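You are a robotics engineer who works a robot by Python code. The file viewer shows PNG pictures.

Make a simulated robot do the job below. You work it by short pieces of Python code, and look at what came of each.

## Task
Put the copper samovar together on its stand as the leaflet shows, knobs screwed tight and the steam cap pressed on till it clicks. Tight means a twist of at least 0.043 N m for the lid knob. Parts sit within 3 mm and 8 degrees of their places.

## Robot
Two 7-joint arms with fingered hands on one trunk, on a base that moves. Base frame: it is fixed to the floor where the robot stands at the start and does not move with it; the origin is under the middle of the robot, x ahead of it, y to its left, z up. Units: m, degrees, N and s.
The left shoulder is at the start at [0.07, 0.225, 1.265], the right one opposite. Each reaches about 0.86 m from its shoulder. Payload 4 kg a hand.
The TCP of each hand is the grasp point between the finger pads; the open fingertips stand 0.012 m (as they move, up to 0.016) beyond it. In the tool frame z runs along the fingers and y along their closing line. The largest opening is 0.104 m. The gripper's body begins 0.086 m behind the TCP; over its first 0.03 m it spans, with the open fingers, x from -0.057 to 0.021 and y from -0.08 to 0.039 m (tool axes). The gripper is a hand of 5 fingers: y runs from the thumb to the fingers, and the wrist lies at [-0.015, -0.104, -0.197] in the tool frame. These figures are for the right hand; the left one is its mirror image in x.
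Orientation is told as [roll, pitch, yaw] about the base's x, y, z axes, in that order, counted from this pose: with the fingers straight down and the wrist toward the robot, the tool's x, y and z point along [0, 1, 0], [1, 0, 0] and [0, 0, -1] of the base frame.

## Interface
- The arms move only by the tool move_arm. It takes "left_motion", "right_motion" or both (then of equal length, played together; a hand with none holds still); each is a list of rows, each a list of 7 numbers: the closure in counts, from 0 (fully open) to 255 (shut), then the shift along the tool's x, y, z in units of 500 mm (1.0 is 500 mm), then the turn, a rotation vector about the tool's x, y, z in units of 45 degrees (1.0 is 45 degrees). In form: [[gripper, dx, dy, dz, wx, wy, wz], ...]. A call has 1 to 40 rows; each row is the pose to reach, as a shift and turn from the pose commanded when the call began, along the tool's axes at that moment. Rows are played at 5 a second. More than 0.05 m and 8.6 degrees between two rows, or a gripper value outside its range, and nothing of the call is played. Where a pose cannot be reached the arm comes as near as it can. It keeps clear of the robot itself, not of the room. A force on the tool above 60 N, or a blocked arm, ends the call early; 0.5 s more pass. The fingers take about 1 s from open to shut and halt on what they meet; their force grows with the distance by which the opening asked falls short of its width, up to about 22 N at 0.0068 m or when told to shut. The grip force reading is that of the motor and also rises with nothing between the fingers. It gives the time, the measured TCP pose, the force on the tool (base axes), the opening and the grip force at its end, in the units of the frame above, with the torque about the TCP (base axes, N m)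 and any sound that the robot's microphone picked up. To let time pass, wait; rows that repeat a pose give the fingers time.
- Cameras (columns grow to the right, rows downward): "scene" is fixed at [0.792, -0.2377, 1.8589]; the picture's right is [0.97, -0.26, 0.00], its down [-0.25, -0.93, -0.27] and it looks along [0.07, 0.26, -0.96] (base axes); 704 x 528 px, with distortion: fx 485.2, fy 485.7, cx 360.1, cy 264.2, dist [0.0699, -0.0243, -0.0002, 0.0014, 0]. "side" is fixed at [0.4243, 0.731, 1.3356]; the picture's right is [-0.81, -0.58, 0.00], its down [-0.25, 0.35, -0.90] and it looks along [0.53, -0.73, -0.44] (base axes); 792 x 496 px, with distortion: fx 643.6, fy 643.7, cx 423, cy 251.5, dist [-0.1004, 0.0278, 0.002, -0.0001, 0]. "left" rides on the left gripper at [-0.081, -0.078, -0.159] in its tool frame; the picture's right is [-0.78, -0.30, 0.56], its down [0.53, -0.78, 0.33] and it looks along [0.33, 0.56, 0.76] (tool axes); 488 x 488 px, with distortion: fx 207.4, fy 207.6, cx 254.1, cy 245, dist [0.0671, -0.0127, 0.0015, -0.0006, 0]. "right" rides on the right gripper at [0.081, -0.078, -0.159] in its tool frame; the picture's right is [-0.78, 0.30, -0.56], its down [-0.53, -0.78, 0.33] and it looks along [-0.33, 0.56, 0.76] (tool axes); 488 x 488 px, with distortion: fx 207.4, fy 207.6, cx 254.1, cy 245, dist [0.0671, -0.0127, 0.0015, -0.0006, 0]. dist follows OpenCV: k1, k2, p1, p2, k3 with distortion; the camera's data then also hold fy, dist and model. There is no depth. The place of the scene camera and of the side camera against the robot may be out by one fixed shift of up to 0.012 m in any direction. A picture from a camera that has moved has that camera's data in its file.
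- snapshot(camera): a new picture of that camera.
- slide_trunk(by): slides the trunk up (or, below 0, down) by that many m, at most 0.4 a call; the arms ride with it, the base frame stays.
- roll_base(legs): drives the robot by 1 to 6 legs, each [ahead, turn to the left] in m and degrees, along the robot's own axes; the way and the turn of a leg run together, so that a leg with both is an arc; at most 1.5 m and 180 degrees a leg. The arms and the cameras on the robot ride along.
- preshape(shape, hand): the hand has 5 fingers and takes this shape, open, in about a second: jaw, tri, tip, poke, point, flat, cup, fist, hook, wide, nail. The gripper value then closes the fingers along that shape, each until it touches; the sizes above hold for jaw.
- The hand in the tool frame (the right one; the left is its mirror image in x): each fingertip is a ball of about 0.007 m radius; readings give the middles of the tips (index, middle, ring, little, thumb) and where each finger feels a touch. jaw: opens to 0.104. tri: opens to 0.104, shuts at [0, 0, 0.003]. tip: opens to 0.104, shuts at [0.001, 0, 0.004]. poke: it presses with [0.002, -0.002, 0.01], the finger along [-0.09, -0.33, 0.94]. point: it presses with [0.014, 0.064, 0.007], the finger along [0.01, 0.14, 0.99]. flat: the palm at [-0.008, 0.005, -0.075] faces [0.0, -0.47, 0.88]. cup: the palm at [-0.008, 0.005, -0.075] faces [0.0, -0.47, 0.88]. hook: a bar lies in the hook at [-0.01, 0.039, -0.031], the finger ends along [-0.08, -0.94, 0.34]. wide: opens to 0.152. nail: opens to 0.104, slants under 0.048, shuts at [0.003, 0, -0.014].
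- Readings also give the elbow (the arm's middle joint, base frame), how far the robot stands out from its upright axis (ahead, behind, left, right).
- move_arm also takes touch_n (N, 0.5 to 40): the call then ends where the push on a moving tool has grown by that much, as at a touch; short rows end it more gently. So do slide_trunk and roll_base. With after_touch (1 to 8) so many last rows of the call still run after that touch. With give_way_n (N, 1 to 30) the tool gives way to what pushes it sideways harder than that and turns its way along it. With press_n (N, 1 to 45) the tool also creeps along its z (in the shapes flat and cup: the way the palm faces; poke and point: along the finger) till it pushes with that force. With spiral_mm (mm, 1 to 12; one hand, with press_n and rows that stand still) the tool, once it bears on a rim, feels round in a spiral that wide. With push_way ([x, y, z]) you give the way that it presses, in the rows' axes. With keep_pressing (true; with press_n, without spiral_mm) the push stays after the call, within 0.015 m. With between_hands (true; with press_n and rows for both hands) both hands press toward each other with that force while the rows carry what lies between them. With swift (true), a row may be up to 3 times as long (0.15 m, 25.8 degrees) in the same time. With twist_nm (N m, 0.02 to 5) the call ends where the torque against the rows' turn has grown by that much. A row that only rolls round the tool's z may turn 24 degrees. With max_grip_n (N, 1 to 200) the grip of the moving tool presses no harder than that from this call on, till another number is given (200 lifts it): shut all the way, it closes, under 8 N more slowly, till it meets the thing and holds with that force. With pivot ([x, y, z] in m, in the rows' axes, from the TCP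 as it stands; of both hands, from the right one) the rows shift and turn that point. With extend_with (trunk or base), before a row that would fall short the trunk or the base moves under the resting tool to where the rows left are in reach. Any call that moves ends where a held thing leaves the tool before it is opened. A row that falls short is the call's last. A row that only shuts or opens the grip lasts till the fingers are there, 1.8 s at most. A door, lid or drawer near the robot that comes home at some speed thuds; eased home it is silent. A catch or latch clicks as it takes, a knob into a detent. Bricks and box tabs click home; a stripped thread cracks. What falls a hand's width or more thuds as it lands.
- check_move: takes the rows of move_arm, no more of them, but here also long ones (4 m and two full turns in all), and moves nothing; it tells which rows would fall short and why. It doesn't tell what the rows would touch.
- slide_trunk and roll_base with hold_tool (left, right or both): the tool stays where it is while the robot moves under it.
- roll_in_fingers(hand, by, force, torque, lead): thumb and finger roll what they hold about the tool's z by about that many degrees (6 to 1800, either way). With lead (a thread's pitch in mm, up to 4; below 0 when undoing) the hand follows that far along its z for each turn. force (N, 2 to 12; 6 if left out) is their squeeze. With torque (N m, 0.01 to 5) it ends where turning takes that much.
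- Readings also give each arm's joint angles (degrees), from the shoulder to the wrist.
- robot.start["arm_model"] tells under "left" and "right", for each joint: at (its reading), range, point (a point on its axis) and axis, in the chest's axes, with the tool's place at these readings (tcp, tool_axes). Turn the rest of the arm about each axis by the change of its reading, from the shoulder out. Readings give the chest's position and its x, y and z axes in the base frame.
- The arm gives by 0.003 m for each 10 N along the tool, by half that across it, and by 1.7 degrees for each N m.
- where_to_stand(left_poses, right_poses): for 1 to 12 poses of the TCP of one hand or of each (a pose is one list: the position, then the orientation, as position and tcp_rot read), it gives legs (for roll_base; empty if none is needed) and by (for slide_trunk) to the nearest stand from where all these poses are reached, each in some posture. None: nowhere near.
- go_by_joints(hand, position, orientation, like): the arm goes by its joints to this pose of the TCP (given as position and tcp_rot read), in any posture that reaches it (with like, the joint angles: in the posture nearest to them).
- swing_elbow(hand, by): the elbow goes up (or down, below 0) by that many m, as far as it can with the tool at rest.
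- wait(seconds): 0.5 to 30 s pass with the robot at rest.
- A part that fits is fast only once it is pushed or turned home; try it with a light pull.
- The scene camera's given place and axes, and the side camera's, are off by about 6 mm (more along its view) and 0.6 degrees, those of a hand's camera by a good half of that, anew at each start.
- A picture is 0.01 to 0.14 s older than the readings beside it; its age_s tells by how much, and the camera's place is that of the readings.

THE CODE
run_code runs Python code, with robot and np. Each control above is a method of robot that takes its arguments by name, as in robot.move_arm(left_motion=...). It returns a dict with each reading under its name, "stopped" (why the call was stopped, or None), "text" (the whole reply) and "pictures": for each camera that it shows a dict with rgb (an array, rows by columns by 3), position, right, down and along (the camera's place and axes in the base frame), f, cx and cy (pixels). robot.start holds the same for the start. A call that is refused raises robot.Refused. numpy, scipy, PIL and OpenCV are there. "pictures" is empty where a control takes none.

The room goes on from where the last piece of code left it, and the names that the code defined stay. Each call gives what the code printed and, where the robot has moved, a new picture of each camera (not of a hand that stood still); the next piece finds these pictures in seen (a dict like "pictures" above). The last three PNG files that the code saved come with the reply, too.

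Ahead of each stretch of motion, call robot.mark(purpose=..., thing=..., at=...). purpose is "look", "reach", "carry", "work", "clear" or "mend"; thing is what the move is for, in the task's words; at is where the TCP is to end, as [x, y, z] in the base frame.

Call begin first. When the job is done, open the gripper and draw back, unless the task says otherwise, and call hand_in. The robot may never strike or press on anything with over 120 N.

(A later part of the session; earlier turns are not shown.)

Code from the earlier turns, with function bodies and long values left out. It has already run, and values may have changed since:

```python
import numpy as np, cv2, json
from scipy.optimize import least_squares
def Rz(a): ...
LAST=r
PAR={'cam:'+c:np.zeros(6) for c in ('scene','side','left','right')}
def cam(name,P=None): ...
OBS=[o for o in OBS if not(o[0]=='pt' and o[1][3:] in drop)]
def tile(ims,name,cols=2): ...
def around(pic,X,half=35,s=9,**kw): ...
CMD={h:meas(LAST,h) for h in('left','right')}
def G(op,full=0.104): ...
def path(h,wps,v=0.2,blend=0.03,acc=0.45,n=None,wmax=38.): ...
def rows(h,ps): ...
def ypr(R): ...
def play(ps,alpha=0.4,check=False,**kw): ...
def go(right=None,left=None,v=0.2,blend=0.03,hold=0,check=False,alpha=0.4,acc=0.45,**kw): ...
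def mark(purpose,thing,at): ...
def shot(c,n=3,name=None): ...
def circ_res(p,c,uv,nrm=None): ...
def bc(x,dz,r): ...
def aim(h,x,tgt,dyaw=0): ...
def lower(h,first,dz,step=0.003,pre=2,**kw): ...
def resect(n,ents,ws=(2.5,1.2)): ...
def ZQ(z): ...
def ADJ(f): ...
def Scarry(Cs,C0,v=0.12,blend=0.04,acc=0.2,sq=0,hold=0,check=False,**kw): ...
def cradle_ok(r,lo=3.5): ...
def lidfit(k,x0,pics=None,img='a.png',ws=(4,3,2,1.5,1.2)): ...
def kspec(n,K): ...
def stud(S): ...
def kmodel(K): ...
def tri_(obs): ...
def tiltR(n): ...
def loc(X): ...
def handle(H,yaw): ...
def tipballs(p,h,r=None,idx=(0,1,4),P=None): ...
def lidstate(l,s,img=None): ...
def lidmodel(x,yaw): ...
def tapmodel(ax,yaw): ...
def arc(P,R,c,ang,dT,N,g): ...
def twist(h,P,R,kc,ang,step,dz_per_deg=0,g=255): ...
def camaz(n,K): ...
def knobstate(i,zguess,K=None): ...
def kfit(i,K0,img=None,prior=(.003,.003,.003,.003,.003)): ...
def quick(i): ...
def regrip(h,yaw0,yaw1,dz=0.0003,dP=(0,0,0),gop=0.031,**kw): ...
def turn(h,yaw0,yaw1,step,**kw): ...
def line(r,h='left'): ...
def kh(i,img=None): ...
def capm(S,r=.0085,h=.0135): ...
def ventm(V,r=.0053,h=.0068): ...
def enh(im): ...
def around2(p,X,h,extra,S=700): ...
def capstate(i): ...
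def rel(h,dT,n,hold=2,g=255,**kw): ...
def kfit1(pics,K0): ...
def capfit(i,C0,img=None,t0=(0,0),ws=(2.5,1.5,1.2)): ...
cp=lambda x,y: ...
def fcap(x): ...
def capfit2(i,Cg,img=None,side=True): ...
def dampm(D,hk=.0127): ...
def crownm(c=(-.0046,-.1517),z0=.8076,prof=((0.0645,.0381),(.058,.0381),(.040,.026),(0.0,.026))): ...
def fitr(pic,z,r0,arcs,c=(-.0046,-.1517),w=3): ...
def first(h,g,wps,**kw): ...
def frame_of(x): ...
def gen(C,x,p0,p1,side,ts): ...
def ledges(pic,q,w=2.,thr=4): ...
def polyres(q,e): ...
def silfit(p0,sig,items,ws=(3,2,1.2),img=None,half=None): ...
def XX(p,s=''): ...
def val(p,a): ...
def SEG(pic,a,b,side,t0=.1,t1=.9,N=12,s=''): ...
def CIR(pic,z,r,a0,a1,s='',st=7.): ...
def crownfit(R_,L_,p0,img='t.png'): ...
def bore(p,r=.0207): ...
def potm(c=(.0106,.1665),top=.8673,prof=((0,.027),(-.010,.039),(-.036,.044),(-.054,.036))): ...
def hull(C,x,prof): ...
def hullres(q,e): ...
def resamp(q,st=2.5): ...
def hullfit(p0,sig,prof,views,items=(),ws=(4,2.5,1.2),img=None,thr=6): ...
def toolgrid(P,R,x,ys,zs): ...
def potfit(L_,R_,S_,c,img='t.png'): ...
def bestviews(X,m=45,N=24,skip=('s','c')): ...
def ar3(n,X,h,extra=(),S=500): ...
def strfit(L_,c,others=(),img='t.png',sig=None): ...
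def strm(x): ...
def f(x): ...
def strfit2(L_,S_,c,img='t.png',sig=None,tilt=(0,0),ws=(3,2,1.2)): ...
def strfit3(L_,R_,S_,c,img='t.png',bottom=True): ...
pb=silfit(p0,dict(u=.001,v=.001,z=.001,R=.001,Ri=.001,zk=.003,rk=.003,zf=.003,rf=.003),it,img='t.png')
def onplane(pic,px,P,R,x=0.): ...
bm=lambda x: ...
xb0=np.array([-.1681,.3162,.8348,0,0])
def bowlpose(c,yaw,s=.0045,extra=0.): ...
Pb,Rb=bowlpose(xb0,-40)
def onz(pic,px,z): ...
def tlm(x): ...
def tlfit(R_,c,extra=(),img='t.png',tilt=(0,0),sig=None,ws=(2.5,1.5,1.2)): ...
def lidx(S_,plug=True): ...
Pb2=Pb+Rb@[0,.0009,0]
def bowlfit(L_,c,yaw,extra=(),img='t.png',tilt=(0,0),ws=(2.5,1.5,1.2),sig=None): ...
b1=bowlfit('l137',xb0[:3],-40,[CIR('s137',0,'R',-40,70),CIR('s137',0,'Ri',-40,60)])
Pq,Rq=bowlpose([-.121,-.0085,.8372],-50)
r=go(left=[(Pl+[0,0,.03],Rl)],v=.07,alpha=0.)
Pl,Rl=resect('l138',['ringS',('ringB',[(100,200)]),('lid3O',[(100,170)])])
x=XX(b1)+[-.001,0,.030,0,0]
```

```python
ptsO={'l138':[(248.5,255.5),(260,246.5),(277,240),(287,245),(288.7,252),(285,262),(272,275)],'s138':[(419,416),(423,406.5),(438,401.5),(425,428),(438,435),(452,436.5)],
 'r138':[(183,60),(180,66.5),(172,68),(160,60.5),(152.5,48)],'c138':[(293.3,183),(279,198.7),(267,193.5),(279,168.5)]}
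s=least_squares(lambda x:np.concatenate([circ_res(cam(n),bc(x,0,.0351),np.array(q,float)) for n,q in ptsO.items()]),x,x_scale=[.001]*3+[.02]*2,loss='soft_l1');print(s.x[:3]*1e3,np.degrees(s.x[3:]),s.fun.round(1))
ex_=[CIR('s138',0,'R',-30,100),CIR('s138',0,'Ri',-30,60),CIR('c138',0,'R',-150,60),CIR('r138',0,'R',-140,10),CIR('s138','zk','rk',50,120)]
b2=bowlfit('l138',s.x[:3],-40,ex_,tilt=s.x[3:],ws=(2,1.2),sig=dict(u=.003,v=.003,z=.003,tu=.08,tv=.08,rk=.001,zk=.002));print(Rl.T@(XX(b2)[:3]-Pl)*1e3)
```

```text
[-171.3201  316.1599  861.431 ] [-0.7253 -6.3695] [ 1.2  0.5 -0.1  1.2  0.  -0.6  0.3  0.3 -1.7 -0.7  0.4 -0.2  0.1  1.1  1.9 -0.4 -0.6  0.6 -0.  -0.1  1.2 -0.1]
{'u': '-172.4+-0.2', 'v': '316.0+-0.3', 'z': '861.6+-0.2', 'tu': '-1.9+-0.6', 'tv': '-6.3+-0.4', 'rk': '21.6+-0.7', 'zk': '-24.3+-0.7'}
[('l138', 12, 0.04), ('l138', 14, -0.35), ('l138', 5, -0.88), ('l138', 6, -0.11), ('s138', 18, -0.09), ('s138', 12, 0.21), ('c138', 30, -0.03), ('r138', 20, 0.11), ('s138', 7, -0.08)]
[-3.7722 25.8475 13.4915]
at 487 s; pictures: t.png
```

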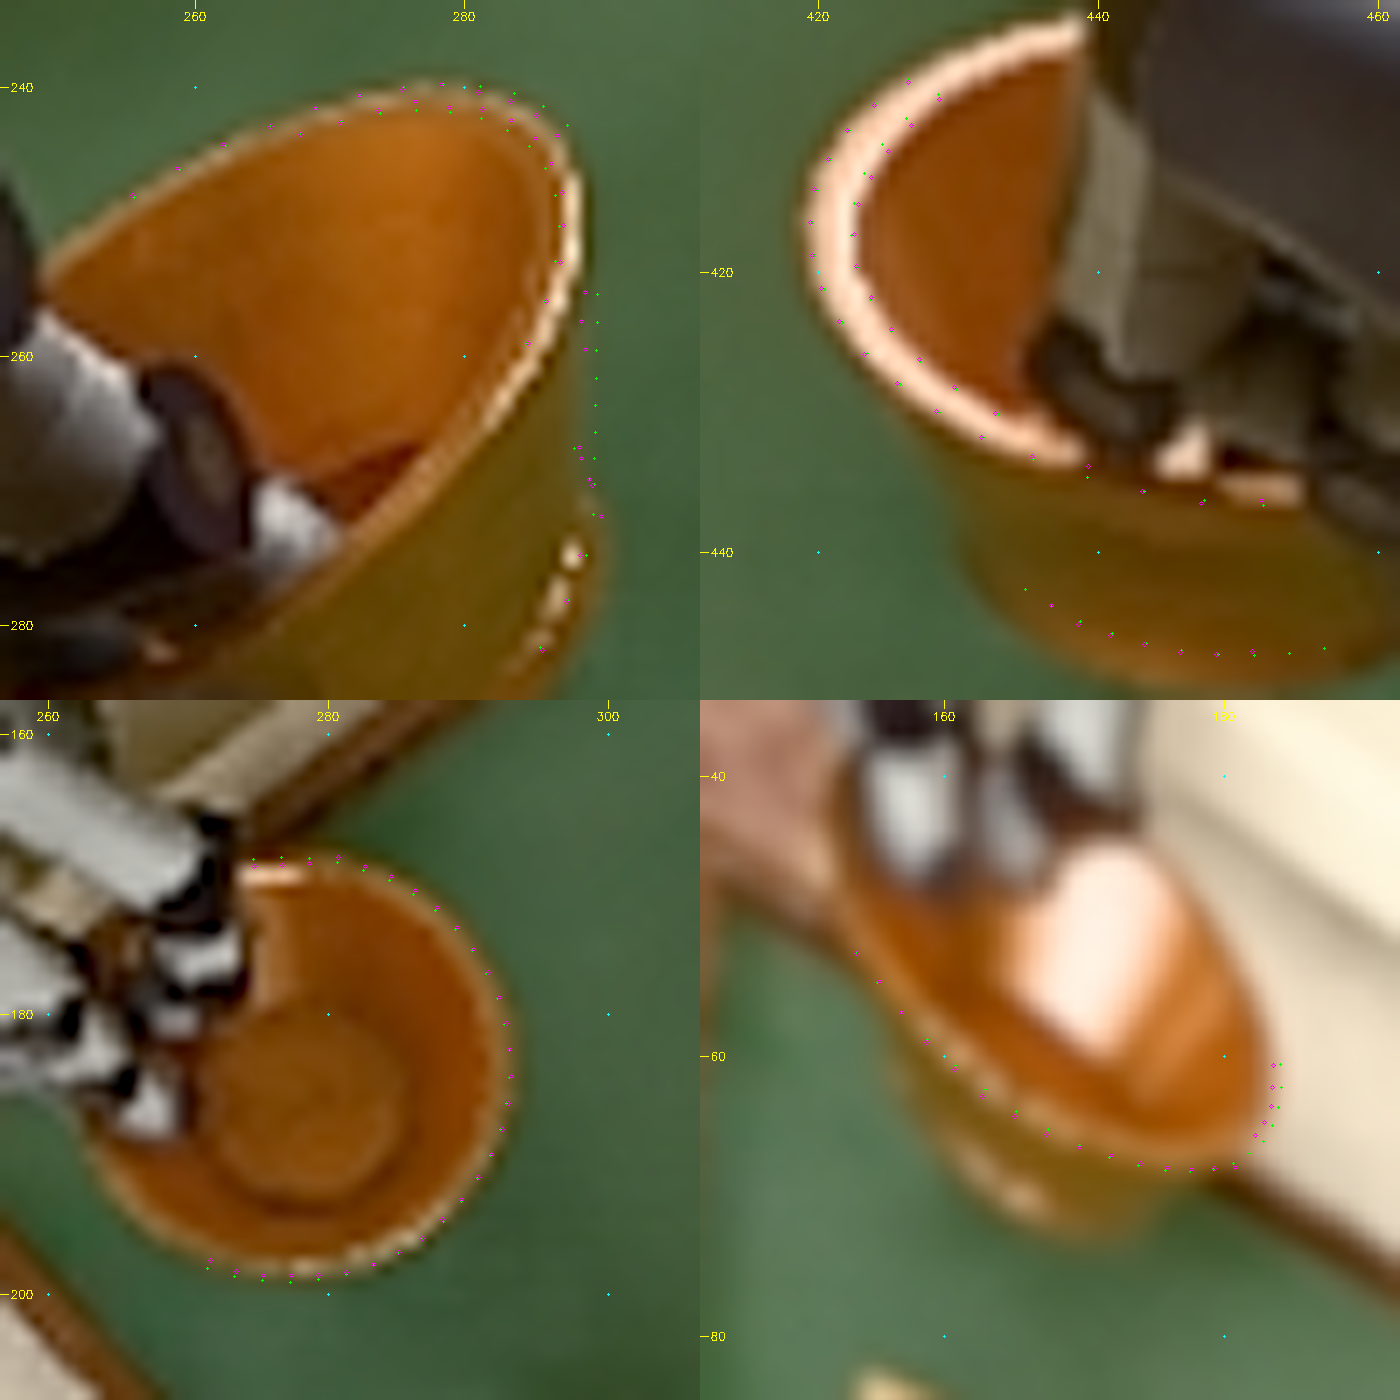

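```python
CMD['left']=(Pl,Rl)
Ph,Rh=aim('left',XX(b2),(-.121,-.0085,.8379+.011),dyaw=-10);print(Ph*1e3,ypr(Rh))
Rm=Rz(6)@Rh
dv=Rz(-50)@[-1.,0,0]
# clearance of the finger backs and palm from the tap at the end pose
tap=np.array([[-.1212,-.0085,z] for z in np.linspace(.893,.903,4)]+[[u,-.0085,.9065] for u in np.linspace(-.115,-.06,8)]+[[-.0985,-.0085,z] for z in np.linspace(.91,.957,8)])
segs=[((x,.026,-.029),(x,.030,-.077),.010) for x in(-.0085,.0085)]+[((x,.018,-.005),(x,.026,-.029),.008) for x in(-.0085,.0085)]+[((x,.02,-.033),(x,.030,-.075),.010) for x in(.027,.045)]
for nm,Pe in(('hover',Ph),('down',Ph-[0,0,.011])):
    d=min(np.linalg.norm(Pe+Rh@(np.array(a)+(np.array(b)-a)*t)-tap,axis=1).min()-rr-.006 for a,b,rr in segs for t in np.linspace(0,1,12));print(nm,round(d*1e3,1))
wl=[(Pl+[0,-.012,.022],Rl),((-.19,.17,.888),Rm),(Ph+dv*.06+[0,0,.016],Rh),(Ph+dv*.012+[0,0,.004],Rh),(Ph,Rh)]
ps=path('left',wl,.13,.018,.3)
txt=robot.check_move(left_motion=rows('left',ps))['text'];print(txt)
```

```text
[-136.8842   16.1516  846.8188] [-46.6254 -30.7107  -6.981 ]
hover 6.8
down 11.5
every row is in reach
left fingertips at the last pose, as now bent (base frame): [[0.901, -0.015, 0.848], [0.911, -0.001, 0.849], [0.877, 0.037, 0.898], [0.879, 0.05, 0.901], [0.893, -0.004, 0.841]]
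at 487 s; pictures: scene, side
```

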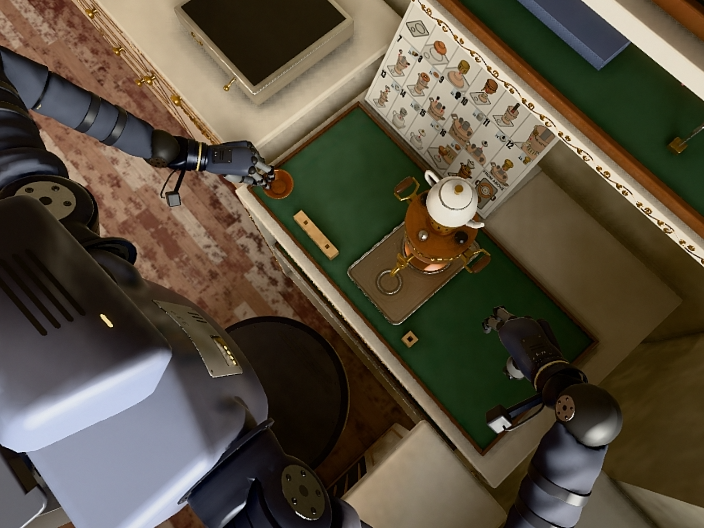

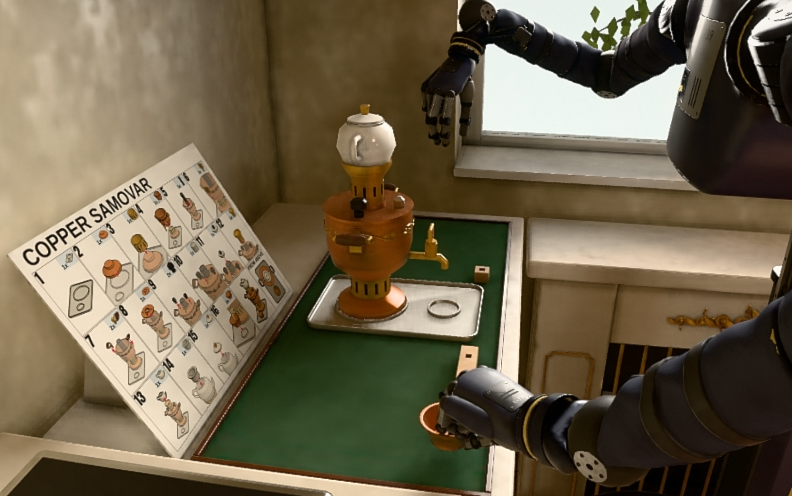

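```python
wl=[(Pl+[0,-.012,.022],Rl),((-.19,.17,.888),Rm),(Ph+dv*.06+[0,0,.016],Rh),(Ph+dv*.012+[0,0,.002],Rh)]
r=go(left=wl,v=.13,blend=.018,acc=.3,alpha=0.)
print(r['left_fingertips'],r.get('left_touch'))
shot('left',3,'l139');shot('side',3,'s139');shot('right',3,'r139');shot('scene',3,'c139')
Pl,Rl=resect('l139',[('ringB',[(100,220)]),('foot2O',[(100,220)])])
Pr,Rr=resect('r139',[('lid3O',[(170,300)]),('ringB',[(170,280)]),('crown2O',[(190,280)])])
BW=np.array([-.0038,.0258,.0135]);c=Pl+Rl@BW;x=np.r_[c,0,0];print(c*1e3)
tile([ar3(n,c,h,bm(x)[:2]+bm(x)[4:5]+[PAR['c:ringS']],S=650) for n,h in (('l139',55),('s139',45),('r139',40),('c139',30))],'t.png',2)
```

```text
left miss mm [3.  0.8 0.7] deg [-0.12  0.14  0.41]
t 490.4 stopped: None
   left_touch: [[-0.0089, -0.0013, 0.0038], [0.0123, 0.0029, 0.0029], -, -, [-0.0011, -0.0039, 0.0028]]
   left joints allow a turn about the tool's z of: [20.0, -140.0]
left P [-141.6   26.1  849.5] ypr [-46.1 -30.7  -7.2] F [-0.4 -0.7 -0.5] M [ 0.05  0.01 -0.02] open 0.0001 grip 7.8 tri q [60.3, 36.9, -116.5, 109.3, 134.1, 33.8, -63.4]
[[-0.0081, 0.0032, 0.0045], [0.0091, 0.0072, 0.0028], [0.0253, -0.0052, -0.0655], [0.0369, -0.0047, -0.0697], [0.0003, -0.0101, 0.0033]] [[-0.0089, -0.0013, 0.0038], [0.0123, 0.0029, 0.0029], None, None, [-0.0011, -0.0039, 0.0028]]
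l139 tool [-142.7   25.1  848.4] [-46.16 -30.63  -7.22] corr [-0.5  0.5 -0.8]
r139 tool [-100.8 -244.5 1037.5] [64.59  0.13  0.26] corr [ 0.3 -0.8 -1.5]
[-126.7452    0.6029  850.3907]
at 490 s; pictures: scene, left, side, t.png
```

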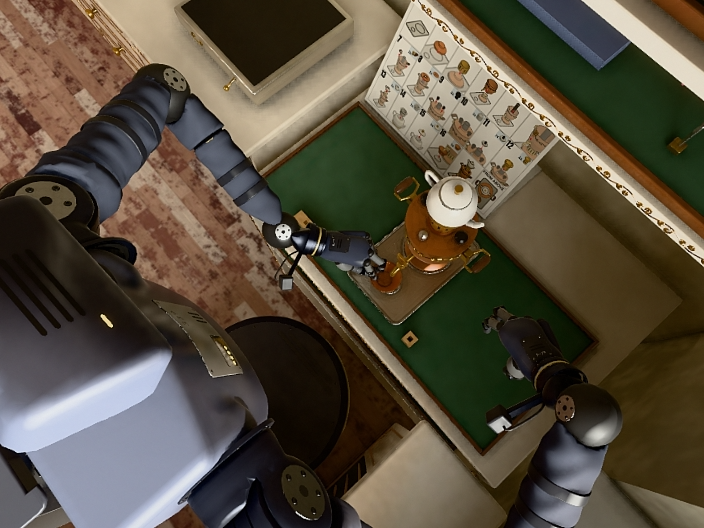

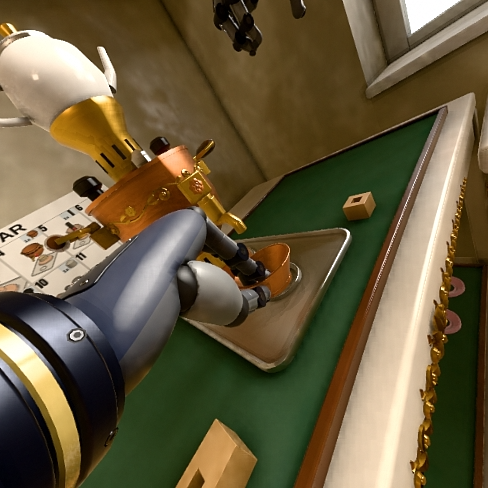

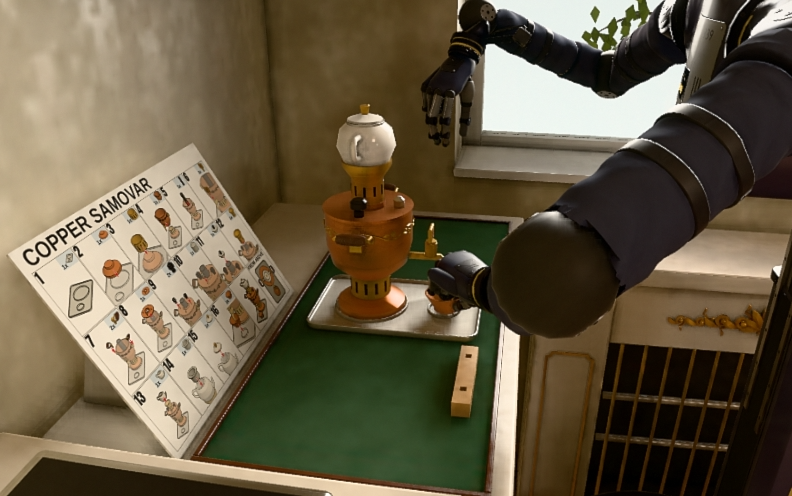

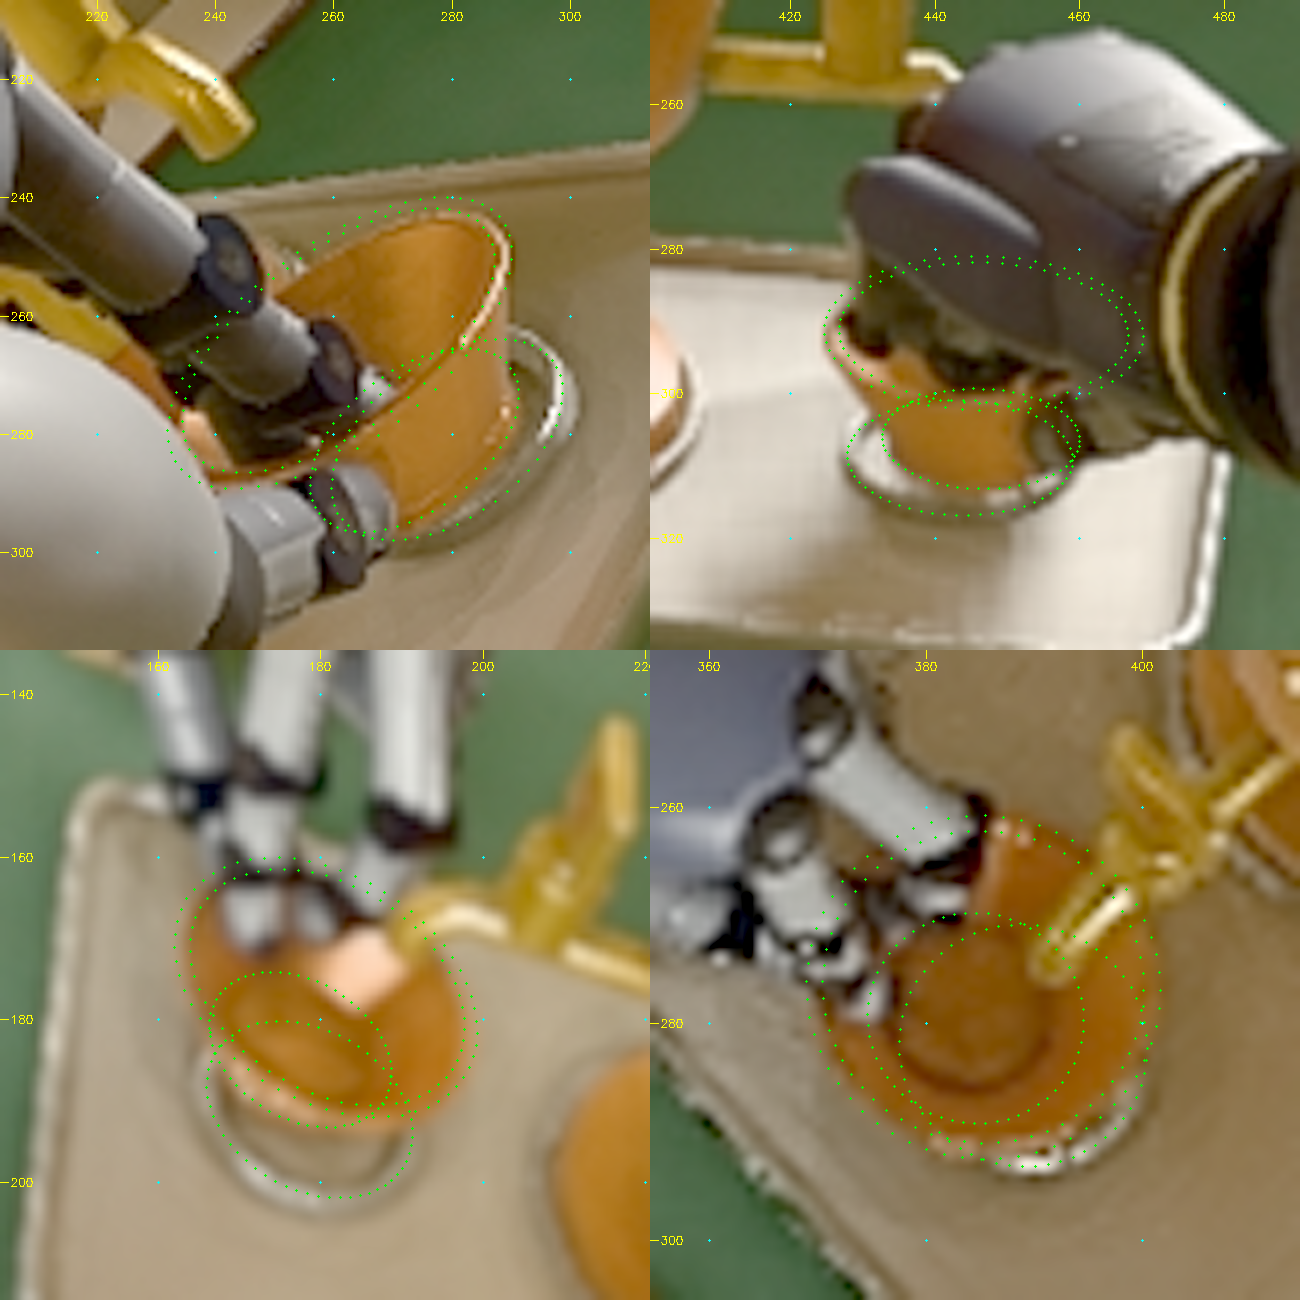

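```python
def torus(R,rho): return [(rho*np.sin(a),R+rho*np.cos(a)) for a in np.radians([-75,-45,-20,0,20,45,75])]
def torfit(views,p0,sig,ws=(2,1.2),keep=None):
    keys=list(sig);v0=np.array([p0[k] for k in keys]);sg=np.array([sig[k] for k in keys]);v=v0.copy();Cs={n:cam(n) for n in views}
    def P(v): d=dict(p0);d.update(zip(keys,v));return d
    for w in ws:
        d=P(v);E={n:ledges(n,resamp(hull(Cs[n],XX(d),torus(d['R'],d['rho']))[0],2.),w,4) for n in views}
        f=lambda v:np.concatenate([hullres(hull(Cs[n],XX(P(v)),torus(P(v)['R'],P(v)['rho']))[0],e) for n,e in E.items()]+[.5*(v-v0)/sg])
        s=least_squares(f,v,loss='cauchy',f_scale=.4,x_scale=sg);v=s.x
    d=P(v);print({k:round(d[k]*1e3,1) for k in keys},[(n,len(e),round(float(np.median(hullres(hull(Cs[n],XX(d),torus(d['R'],d['rho']))[0],e))),2)) for n,e in E.items()]);return d
pr_=torfit(['c128','c134','s134','s126','r129','r131','r134','l117','l119','l125','l116'],dict(u=-.121,v=-.0085,z=.8125,R=.0255,rho=.002),dict(u=.002,v=.002,z=.002,R=.002,rho=.001))
tm=lambda d:[bc(XX(d),0,d['R']+d['rho']),bc(XX(d),0,d['R']-d['rho'])]
tile([ar3(n,XX(pr_)[:3],h,tm(pr_),S=500) for n,h in (('c134',18),('s134',22),('r129',50),('r134',22),('l117',30),('l139',40))],'t.png',3)
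```

```text
{'u': np.float64(-121.4), 'v': np.float64(-8.4), 'z': np.float64(811.9), 'R': np.float64(23.9), 'rho': np.float64(3.2)} [('c128', 38, -0.11), ('c134', 38, -0.12), ('s134', 42, -0.09), ('s126', 42, -0.03), ('r129', 95, -0.08), ('r131', 84, 0.19), ('r134', 39, -0.29), ('l117', 59, -0.17), ('l119', 58, -0.13), ('l125', 66, 0.1), ('l116', 64, 0.08)]
at 490 s; pictures: t.png
```

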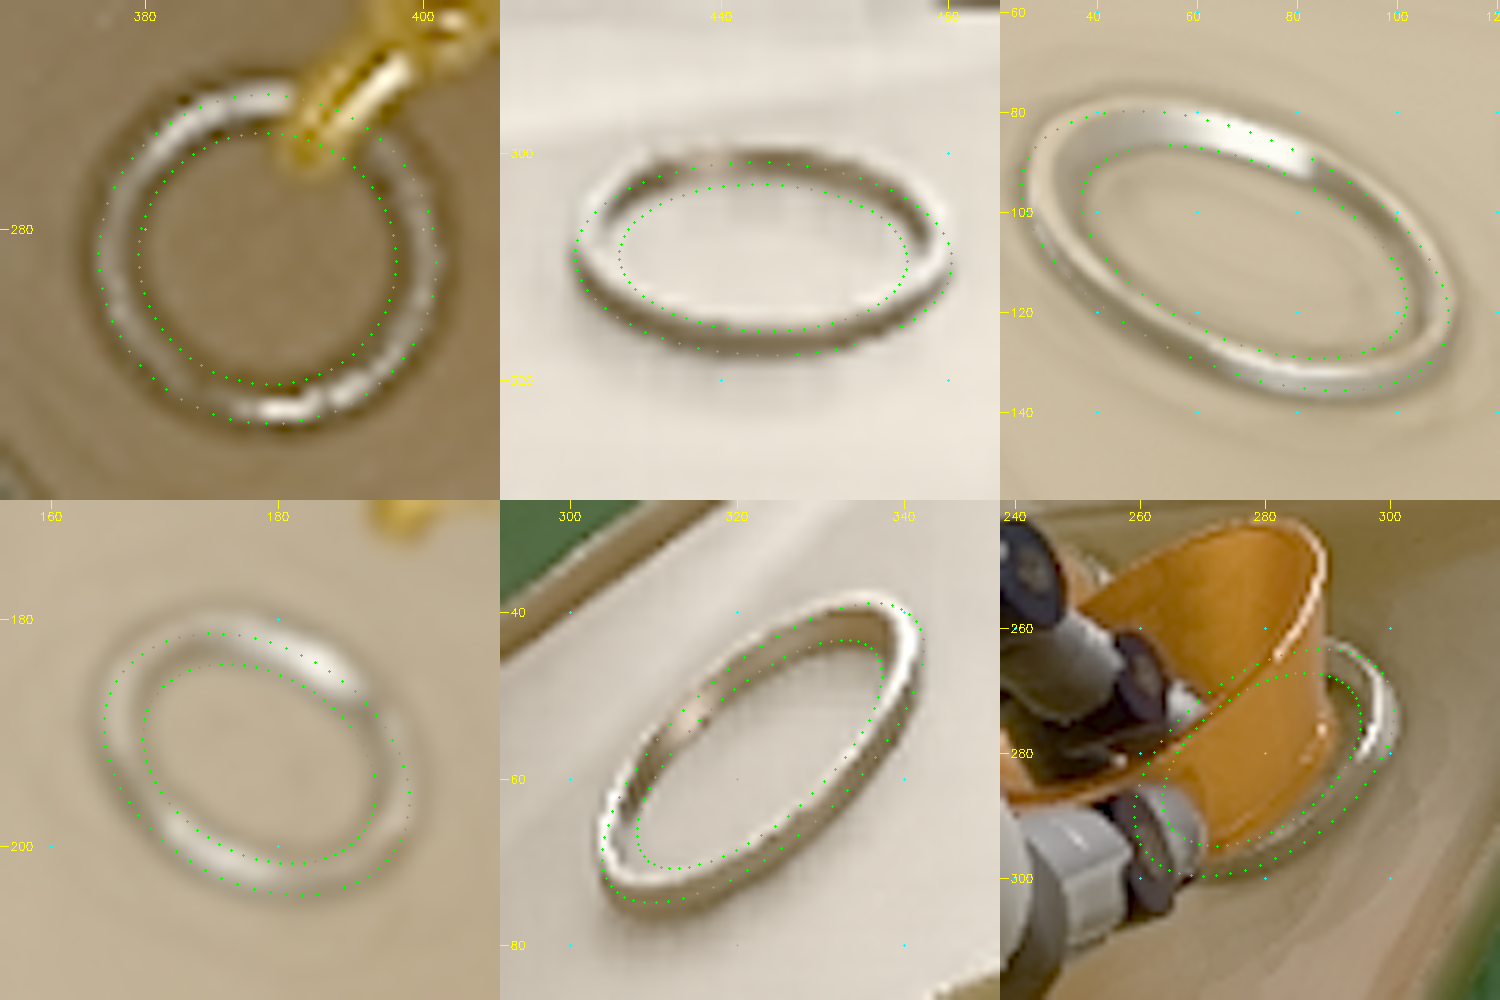

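```python
OBS=[o for o in OBS if o[2]!='r139'];PAR['pic:r139']=np.zeros(6)
Pr,Rr=resect('r139',[('ringS',[(200,330)]),('lid3O',[(170,300)]),('ringB',[(170,280)])])
ptsO={'l139':[(250,256),(262,248),(278,242.3),(287,245),(289.7,252),(287,261),(272,276)],'s139':[(424.7,291.5),(428,297)],
 'r139':[(197.5,183),(193,191),(183,193.7),(170,188),(164,177),(164.5,168)],'c139':[(401,278),(396,289),(385,292.5),(374,287),(391,261.3)]}
s=least_squares(lambda x:np.concatenate([circ_res(cam(n),bc(x,0,.0351),np.array(q,float)) for n,q in ptsO.items()]),x,x_scale=[.001]*3+[.02]*2,loss='soft_l1');print(s.x[:3]*1e3,np.degrees(s.x[3:]),s.fun.round(1))
def bex(S_,C_,R_): return [CIR(S_,'zk2','rk',30,140),SEG(S_,(0,'R'),('zk','rk'),-1,.1,.8,N=6),CIR(C_,0,'R',-170,-20),CIR(R_,0,'R',-200,-10),CIR(C_,'zf','rf',-200,-20,st=12)]
pb['zk2']=-.0265
b3=bowlfit('l139',s.x[:3],-50,bex('s139','c139','r139'),tilt=s.x[3:],ws=(2,1.2),sig=dict(u=.003,v=.003,z=.003,tu=.08,tv=.08,rk=.001,zk=.002,zk2=.001));print(Rl.T@(XX(b3)[:3]-Pl)*1e3,'foot',(bc(XX(b3),-.027,0)[:3]*1e3).round(1))
```

```text
r139 tool [-101.  -243.2 1037.9] [64.61 -0.19  0.28] corr [-0.4  0.2 -1. ]
[-126.3653    1.6061  849.1151] [ 1.8906 -3.8334] [ 0.5  0.  -0.7  0.4  0.3 -0.5 -0.   0.2  0.7  1.2  1.2  0.  -0.4  1.2  1.8  0.2 -0.5 -0.2  0.5 -0.4]
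{'u': '-126.6+-0.3', 'v': '1.1+-0.3', 'z': '849.4+-0.5', 'tu': '2.3+-0.8', 'tv': '-4.5+-0.9', 'rk': '22.0+-0.8', 'zk': '-23.2+-1.4', 'zk2': '-26.9+-0.7'}
[('l139', 12, 0.3), ('l139', 13, -0.22), ('l139', 8, -0.39), ('l139', 6, -0.65), ('s139', 15, -0.08), ('s139', 6, 0.09), ('c139', 21, -0.06), ('r139', 22, 0.37), ('c139', 15, 0.09)]
[-3.2603 25.0602 14.1699] foot [-127.7    3.2  822.5]
at 490 s; pictures: t.png
```

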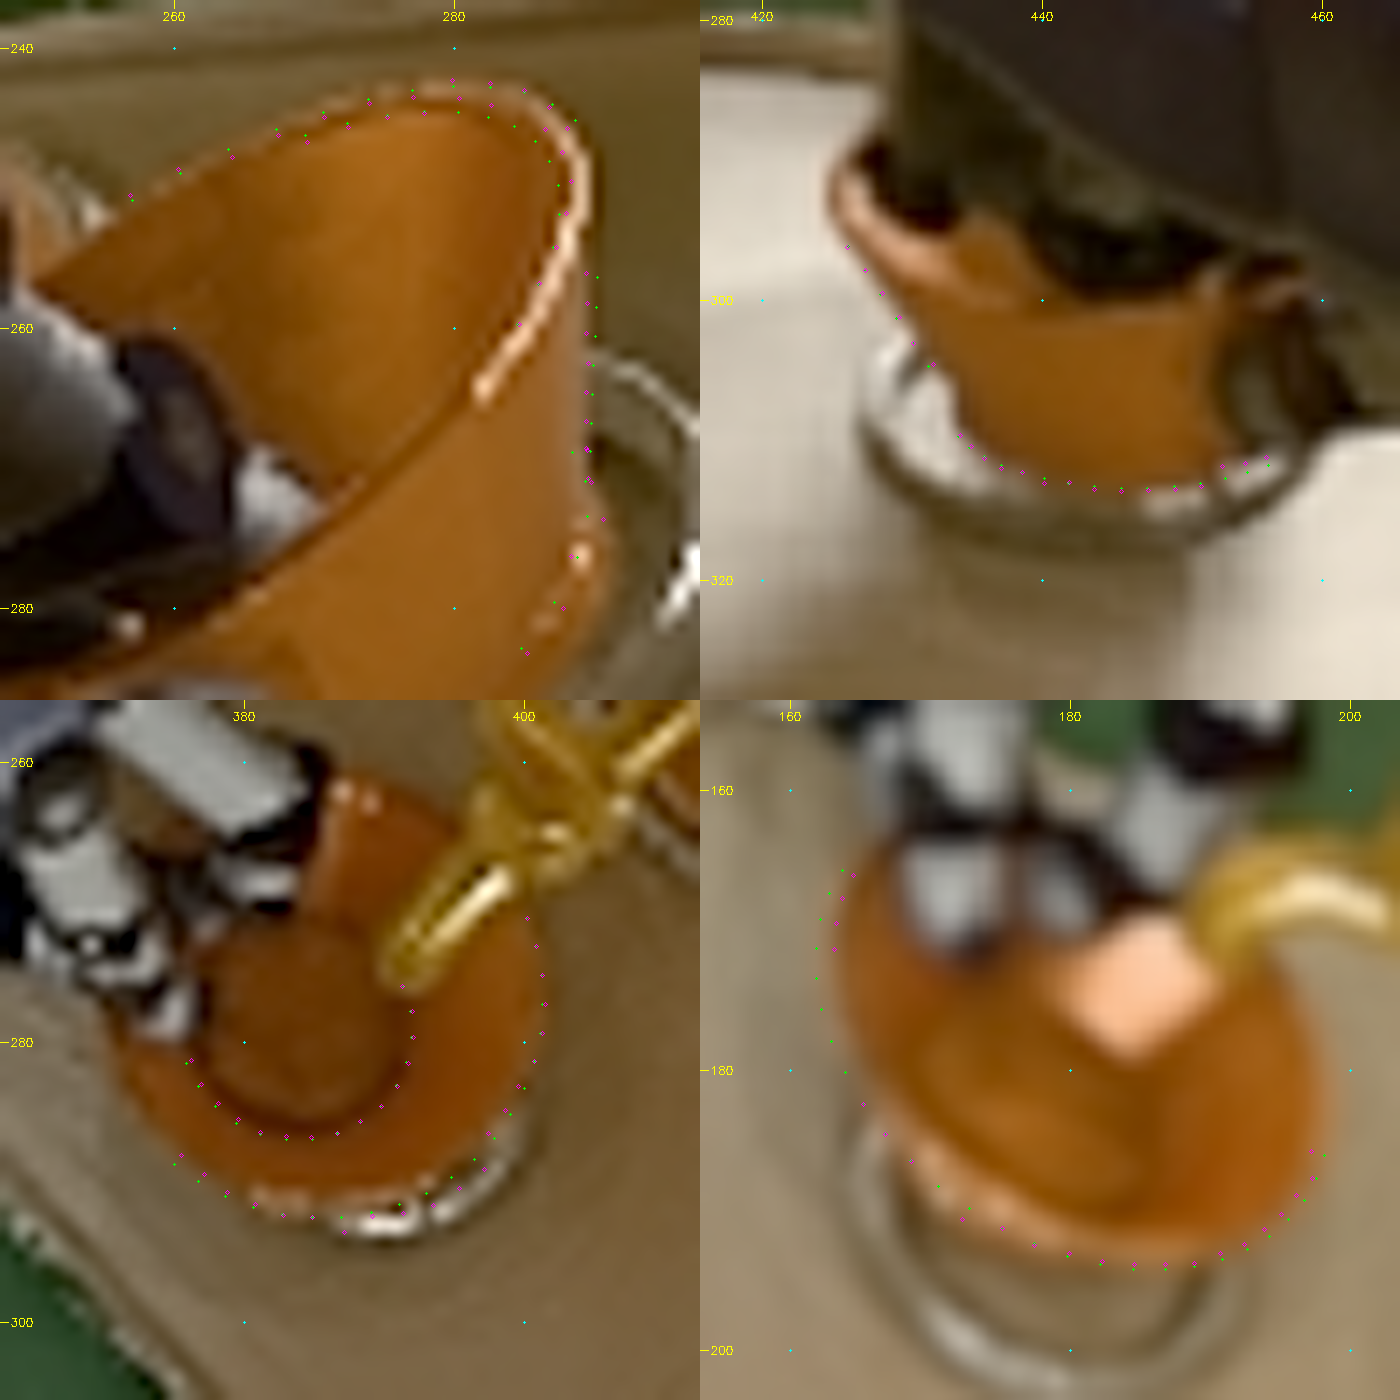

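```python
CMD['left']=(Pl,Rl)
xf=XX(b3);xf[:3]=bc(xf,-.027,0)[:3]
P1,R1=aim('left',xf,(-.1213,-.0084,.8180));print(P1*1e3,ypr(R1))
r=go(left=[(P1+[0,0,.002]+dv*.002,R1),(P1,R1)],v=.03,blend=.002,alpha=0.,touch_n=2.5)
shot('left',3,'l140');shot('side',3,'s140');shot('right',3,'r140');shot('scene',3,'c140')
Pl,Rl=resect('l140',[('ringB',[(100,220)]),('foot2O',[(100,220)])])
Pr,Rr=resect('r140',[('lid3O',[(170,300)]),('ringB',[(170,280)])])
BW=np.array([-.0033,.0251,.0142]);c=Pl+Rl@BW;print(c*1e3)
b4=bowlfit('l140',c,-50,bex('s140','c140','r140'),ws=(2.5,1.5,1.2),sig=dict(u=.002,v=.002,z=.002,tu=.05,tv=.05,rk=.0005,zk=.001,zk2=.0005),img=None);print(Rl.T@(XX(b4)[:3]-Pl)*1e3,'foot',(bc(XX(b4),-.027,0)[:3]*1e3).round(1))
x=XX(b4)
tile([ar3(n,c,h,bm(x)[:1]+bm(x)[4:5]+[np.r_[-.1213,-.0084,.811,.0273]],S=650) for n,h in (('l140',50),('s140',35),('r140',32),('c140',25))],'t.png',2)
```

```text
[-137.3442   15.4609  841.4404] [-45.1521 -35.4607  -9.0661]
left miss mm [ 0.9 -0.4  3.4] deg [-0.06 -0.14 -0.31]
t 491.5 stopped: None
   left_touch: [[-0.0098, -0.0013, 0.0042], [0.0116, 0.0031, 0.0022], -, -, [-0.0018, -0.0042, 0.0029]]
   left joints allow a turn about the tool's z of: [280.0, -140.0]
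left P [-136.5   15.1  844.8] ypr [-45.5 -35.6  -9. ] F [-0.1 -0.5 -0.3] M [ 0.03  0.02 -0.01] open 0.0001 grip 8.0 tri q [54.3, 36.5, -112.0, 104.8, 120.8, 32.4, -54.6]
l140 tool [-136.6   14.8  844.4] [-45.52 -35.66  -8.89] corr [0.2 1.  0.5]
r140 tool [-101.  -244.4 1038.5] [64.62  0.    0.29] corr [-0.1 -0.8 -0.4]
[-120.7081   -9.1609  848.0227]
{'u': '-120.9+-0.3', 'v': '-8.7+-0.3', 'z': '848.5+-0.6', 'tu': '0.6+-0.8', 'tv': '1.5+-1.1', 'rk': '22.4+-0.6', 'zk': '-23.9+-0.9', 'zk2': '-25.8+-0.9'}
[('l140', 12, 0.19), ('l140', 14, -0.62), ('l140', 8, -0.64), ('l140', 6, -0.0), ('s140', 15, 0.11), ('s140', 6, -0.43), ('c140', 21, -0.04), ('r140', 27, 0.29), ('c140', 15, 0.05)]
[-3.2257 24.9975 13.5552] foot [-121.2   -9.4  821.5]
at 491 s; pictures: scene, left, side, t.png
```

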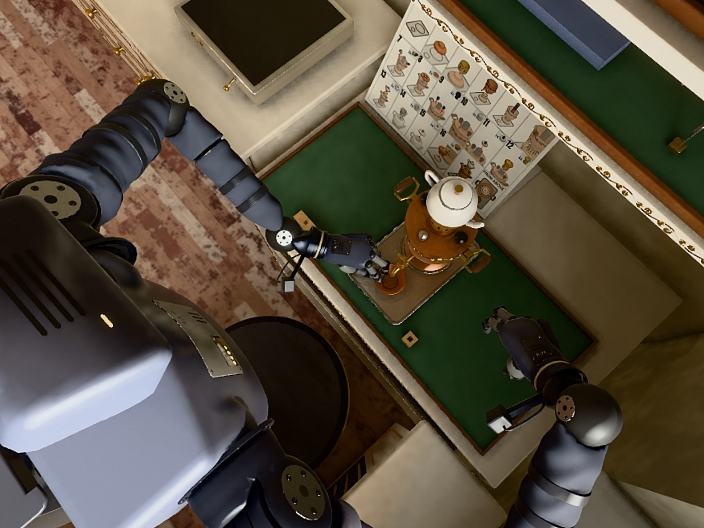

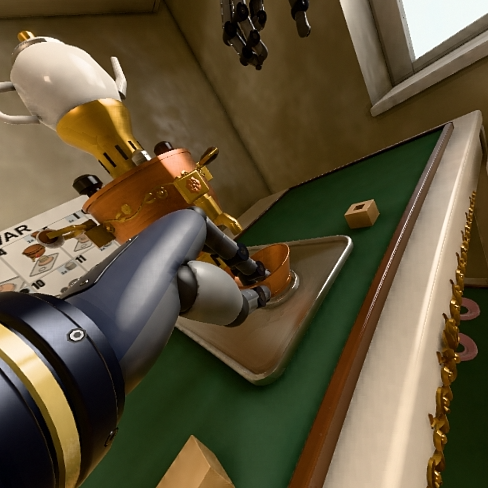

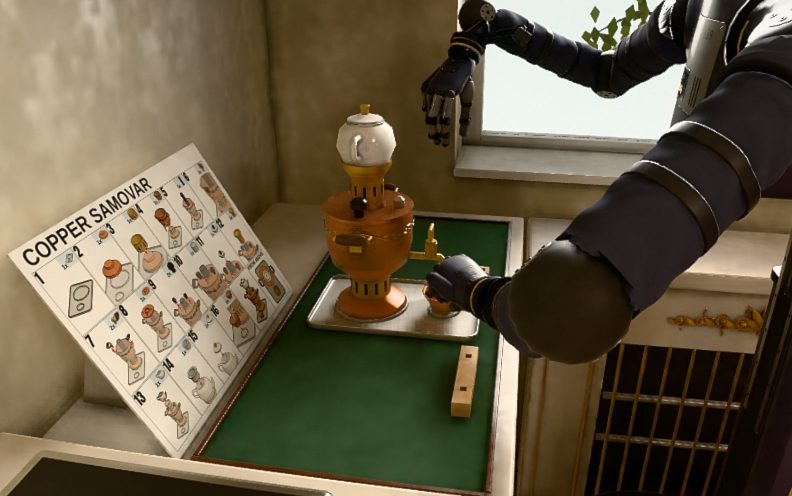

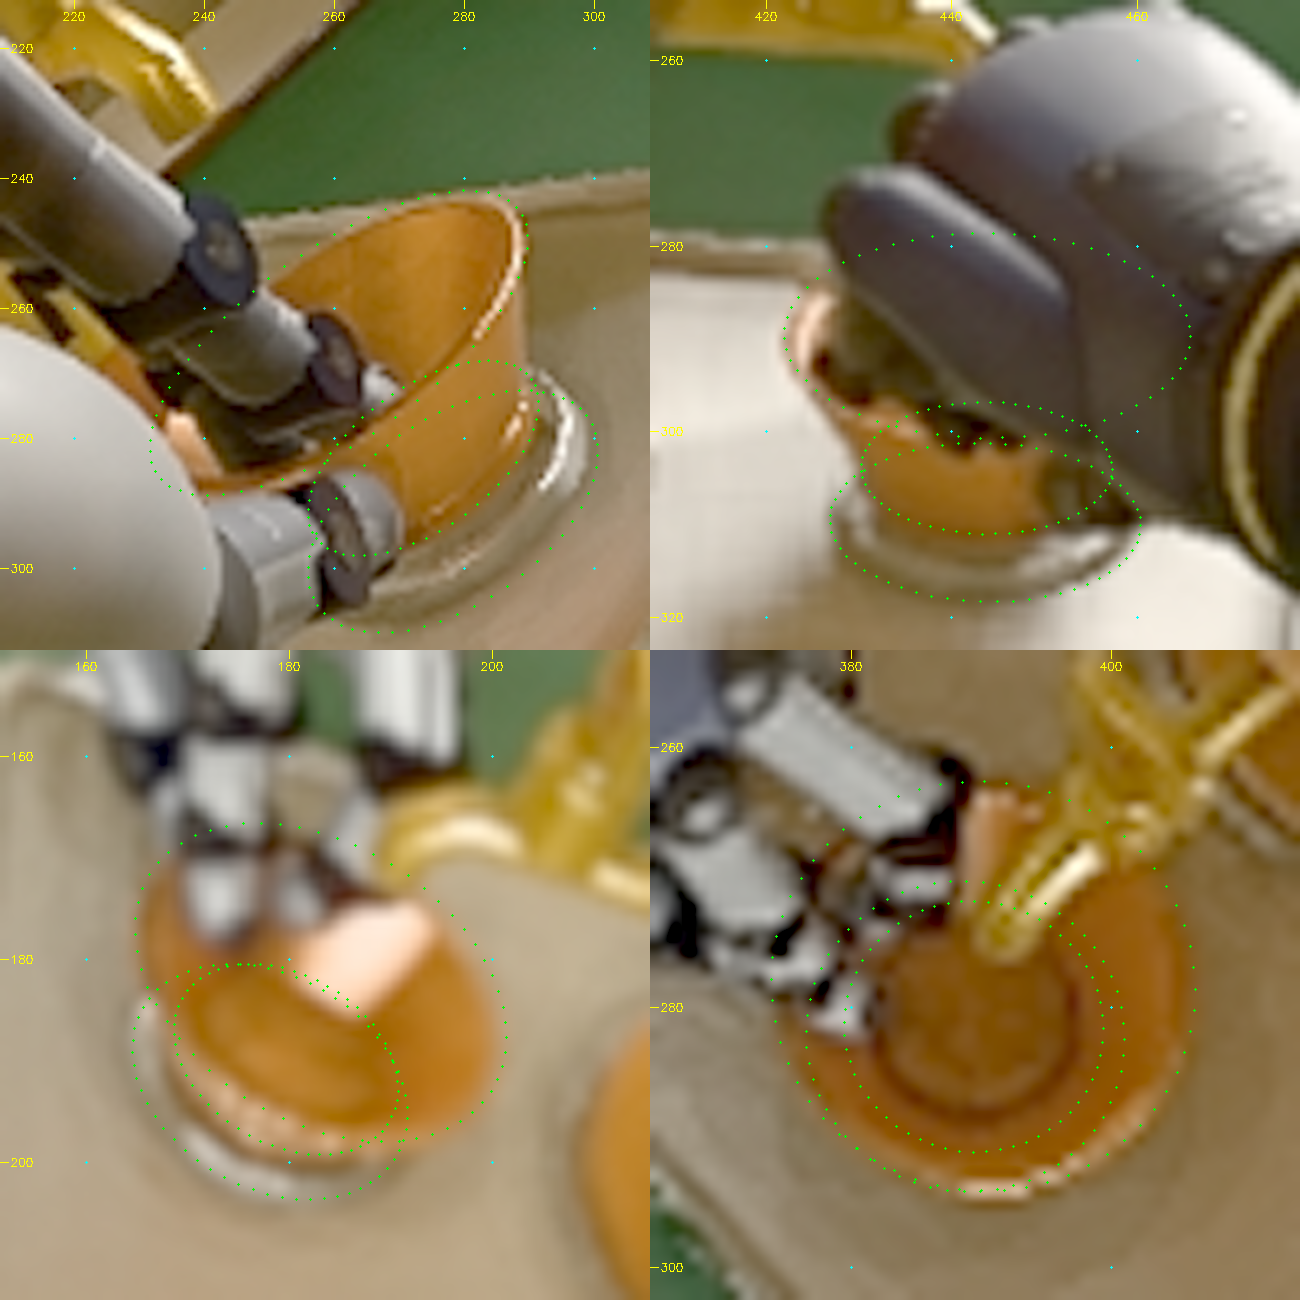

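```python
CMD['left']=(Pl,Rl)
r=lower('left',(Pl+[0,.0005,-.002],Rl),.009,step=.002,pre=1,touch_n=2.2,alpha=0.)
print(r.get('left_touch'))
shot('left',3,'l141');shot('side',3,'s141');shot('right',3,'r141');shot('scene',3,'c141')
Pl,Rl=resect('l141',[('ringB',[(100,220)]),('foot2O',[(100,220)])])
Pr,Rr=resect('r141',[('lid3O',[(170,300)]),('ringB',[(170,280)])])
c=Pl+Rl@BW;print(c*1e3)
b5=bowlfit('l141',c,-50,bex('s141','c141','r141')[1:],ws=(2.5,1.5,1.2),sig=dict(u=.002,v=.002,z=.002,tu=.05,tv=.05,rk=.0005,zk=.001),img=None);print(Rl.T@(XX(b5)[:3]-Pl)*1e3,'foot',(bc(XX(b5),-.027,0)[:3]*1e3).round(1))
x=XX(b5)
tile([ar3(n,c,h,bm(x)[:1]+[np.r_[-.1213,-.0084,.811,.0273]],S=650) for n,h in (('l141',50),('s141',35),('r141',32),('c141',25))],'t.png',2)
```

```text
left miss mm [-0.5 -0.   2.7] deg [-0.02  0.11 -0.05]
t 493.3 stopped: stopped in row 6 (left hand): the force on the tool changed by as much as was asked; the commanded pose now lies on the row's line, as far along as the tool got
   left_touch: [[-0.0092, -0.0001, 0.0042], [0.012, 0.003, 0.0031], -, -, [-0.001, -0.0033, 0.0032]]
   left joints allow a turn about the tool's z of: [280.0, -140.0]
   stopped in row 6 (left hand): the force on the tool changed by as much as was asked; the commanded pose now lies on the row's line, as far along as the tool got
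left P [-137.1   15.3  836.1] ypr [-45.5 -35.6  -9. ] F [-0.6  0.2  1.3] M [-0.01 -0.02  0.  ] open 0.0003 grip 7.9 tri q [53.2, 36.0, -111.6, 103.3, 119.0, 32.2, -53.4]
[[-0.0092, -0.0001, 0.0042], [0.012, 0.003, 0.0031], None, None, [-0.001, -0.0033, 0.0032]]
l141 tool [-137.1   14.8  835.8] [-45.54 -35.61  -8.95] corr [-0.1  0.6 -0. ]
r141 tool [-101.5 -243.5 1038.2] [64.66 -0.12  0.34] corr [-0.5 -0.2 -0.7]
[-121.2309   -9.1632  839.4327]
{'u': '-120.7+-0.3', 'v': '-8.7+-0.3', 'z': '840.0+-0.5', 'tu': '-0.0+-0.6', 'tv': '0.3+-1.0', 'rk': '23.8+-0.8', 'zk': '-24.4+-0.8'}
[('l141', 12, 0.1), ('l141', 13, -0.13), ('l141', 8, -0.21), ('l141', 6, -0.2), ('s141', 6, 0.33), ('c141', 21, 0.07), ('r141', 26, 0.37), ('c141', 15, -0.06)]
[-2.6751 25.485  13.7029] foot [-120.7   -8.9  813. ]
at 493 s; pictures: scene, left, side, t.png
```

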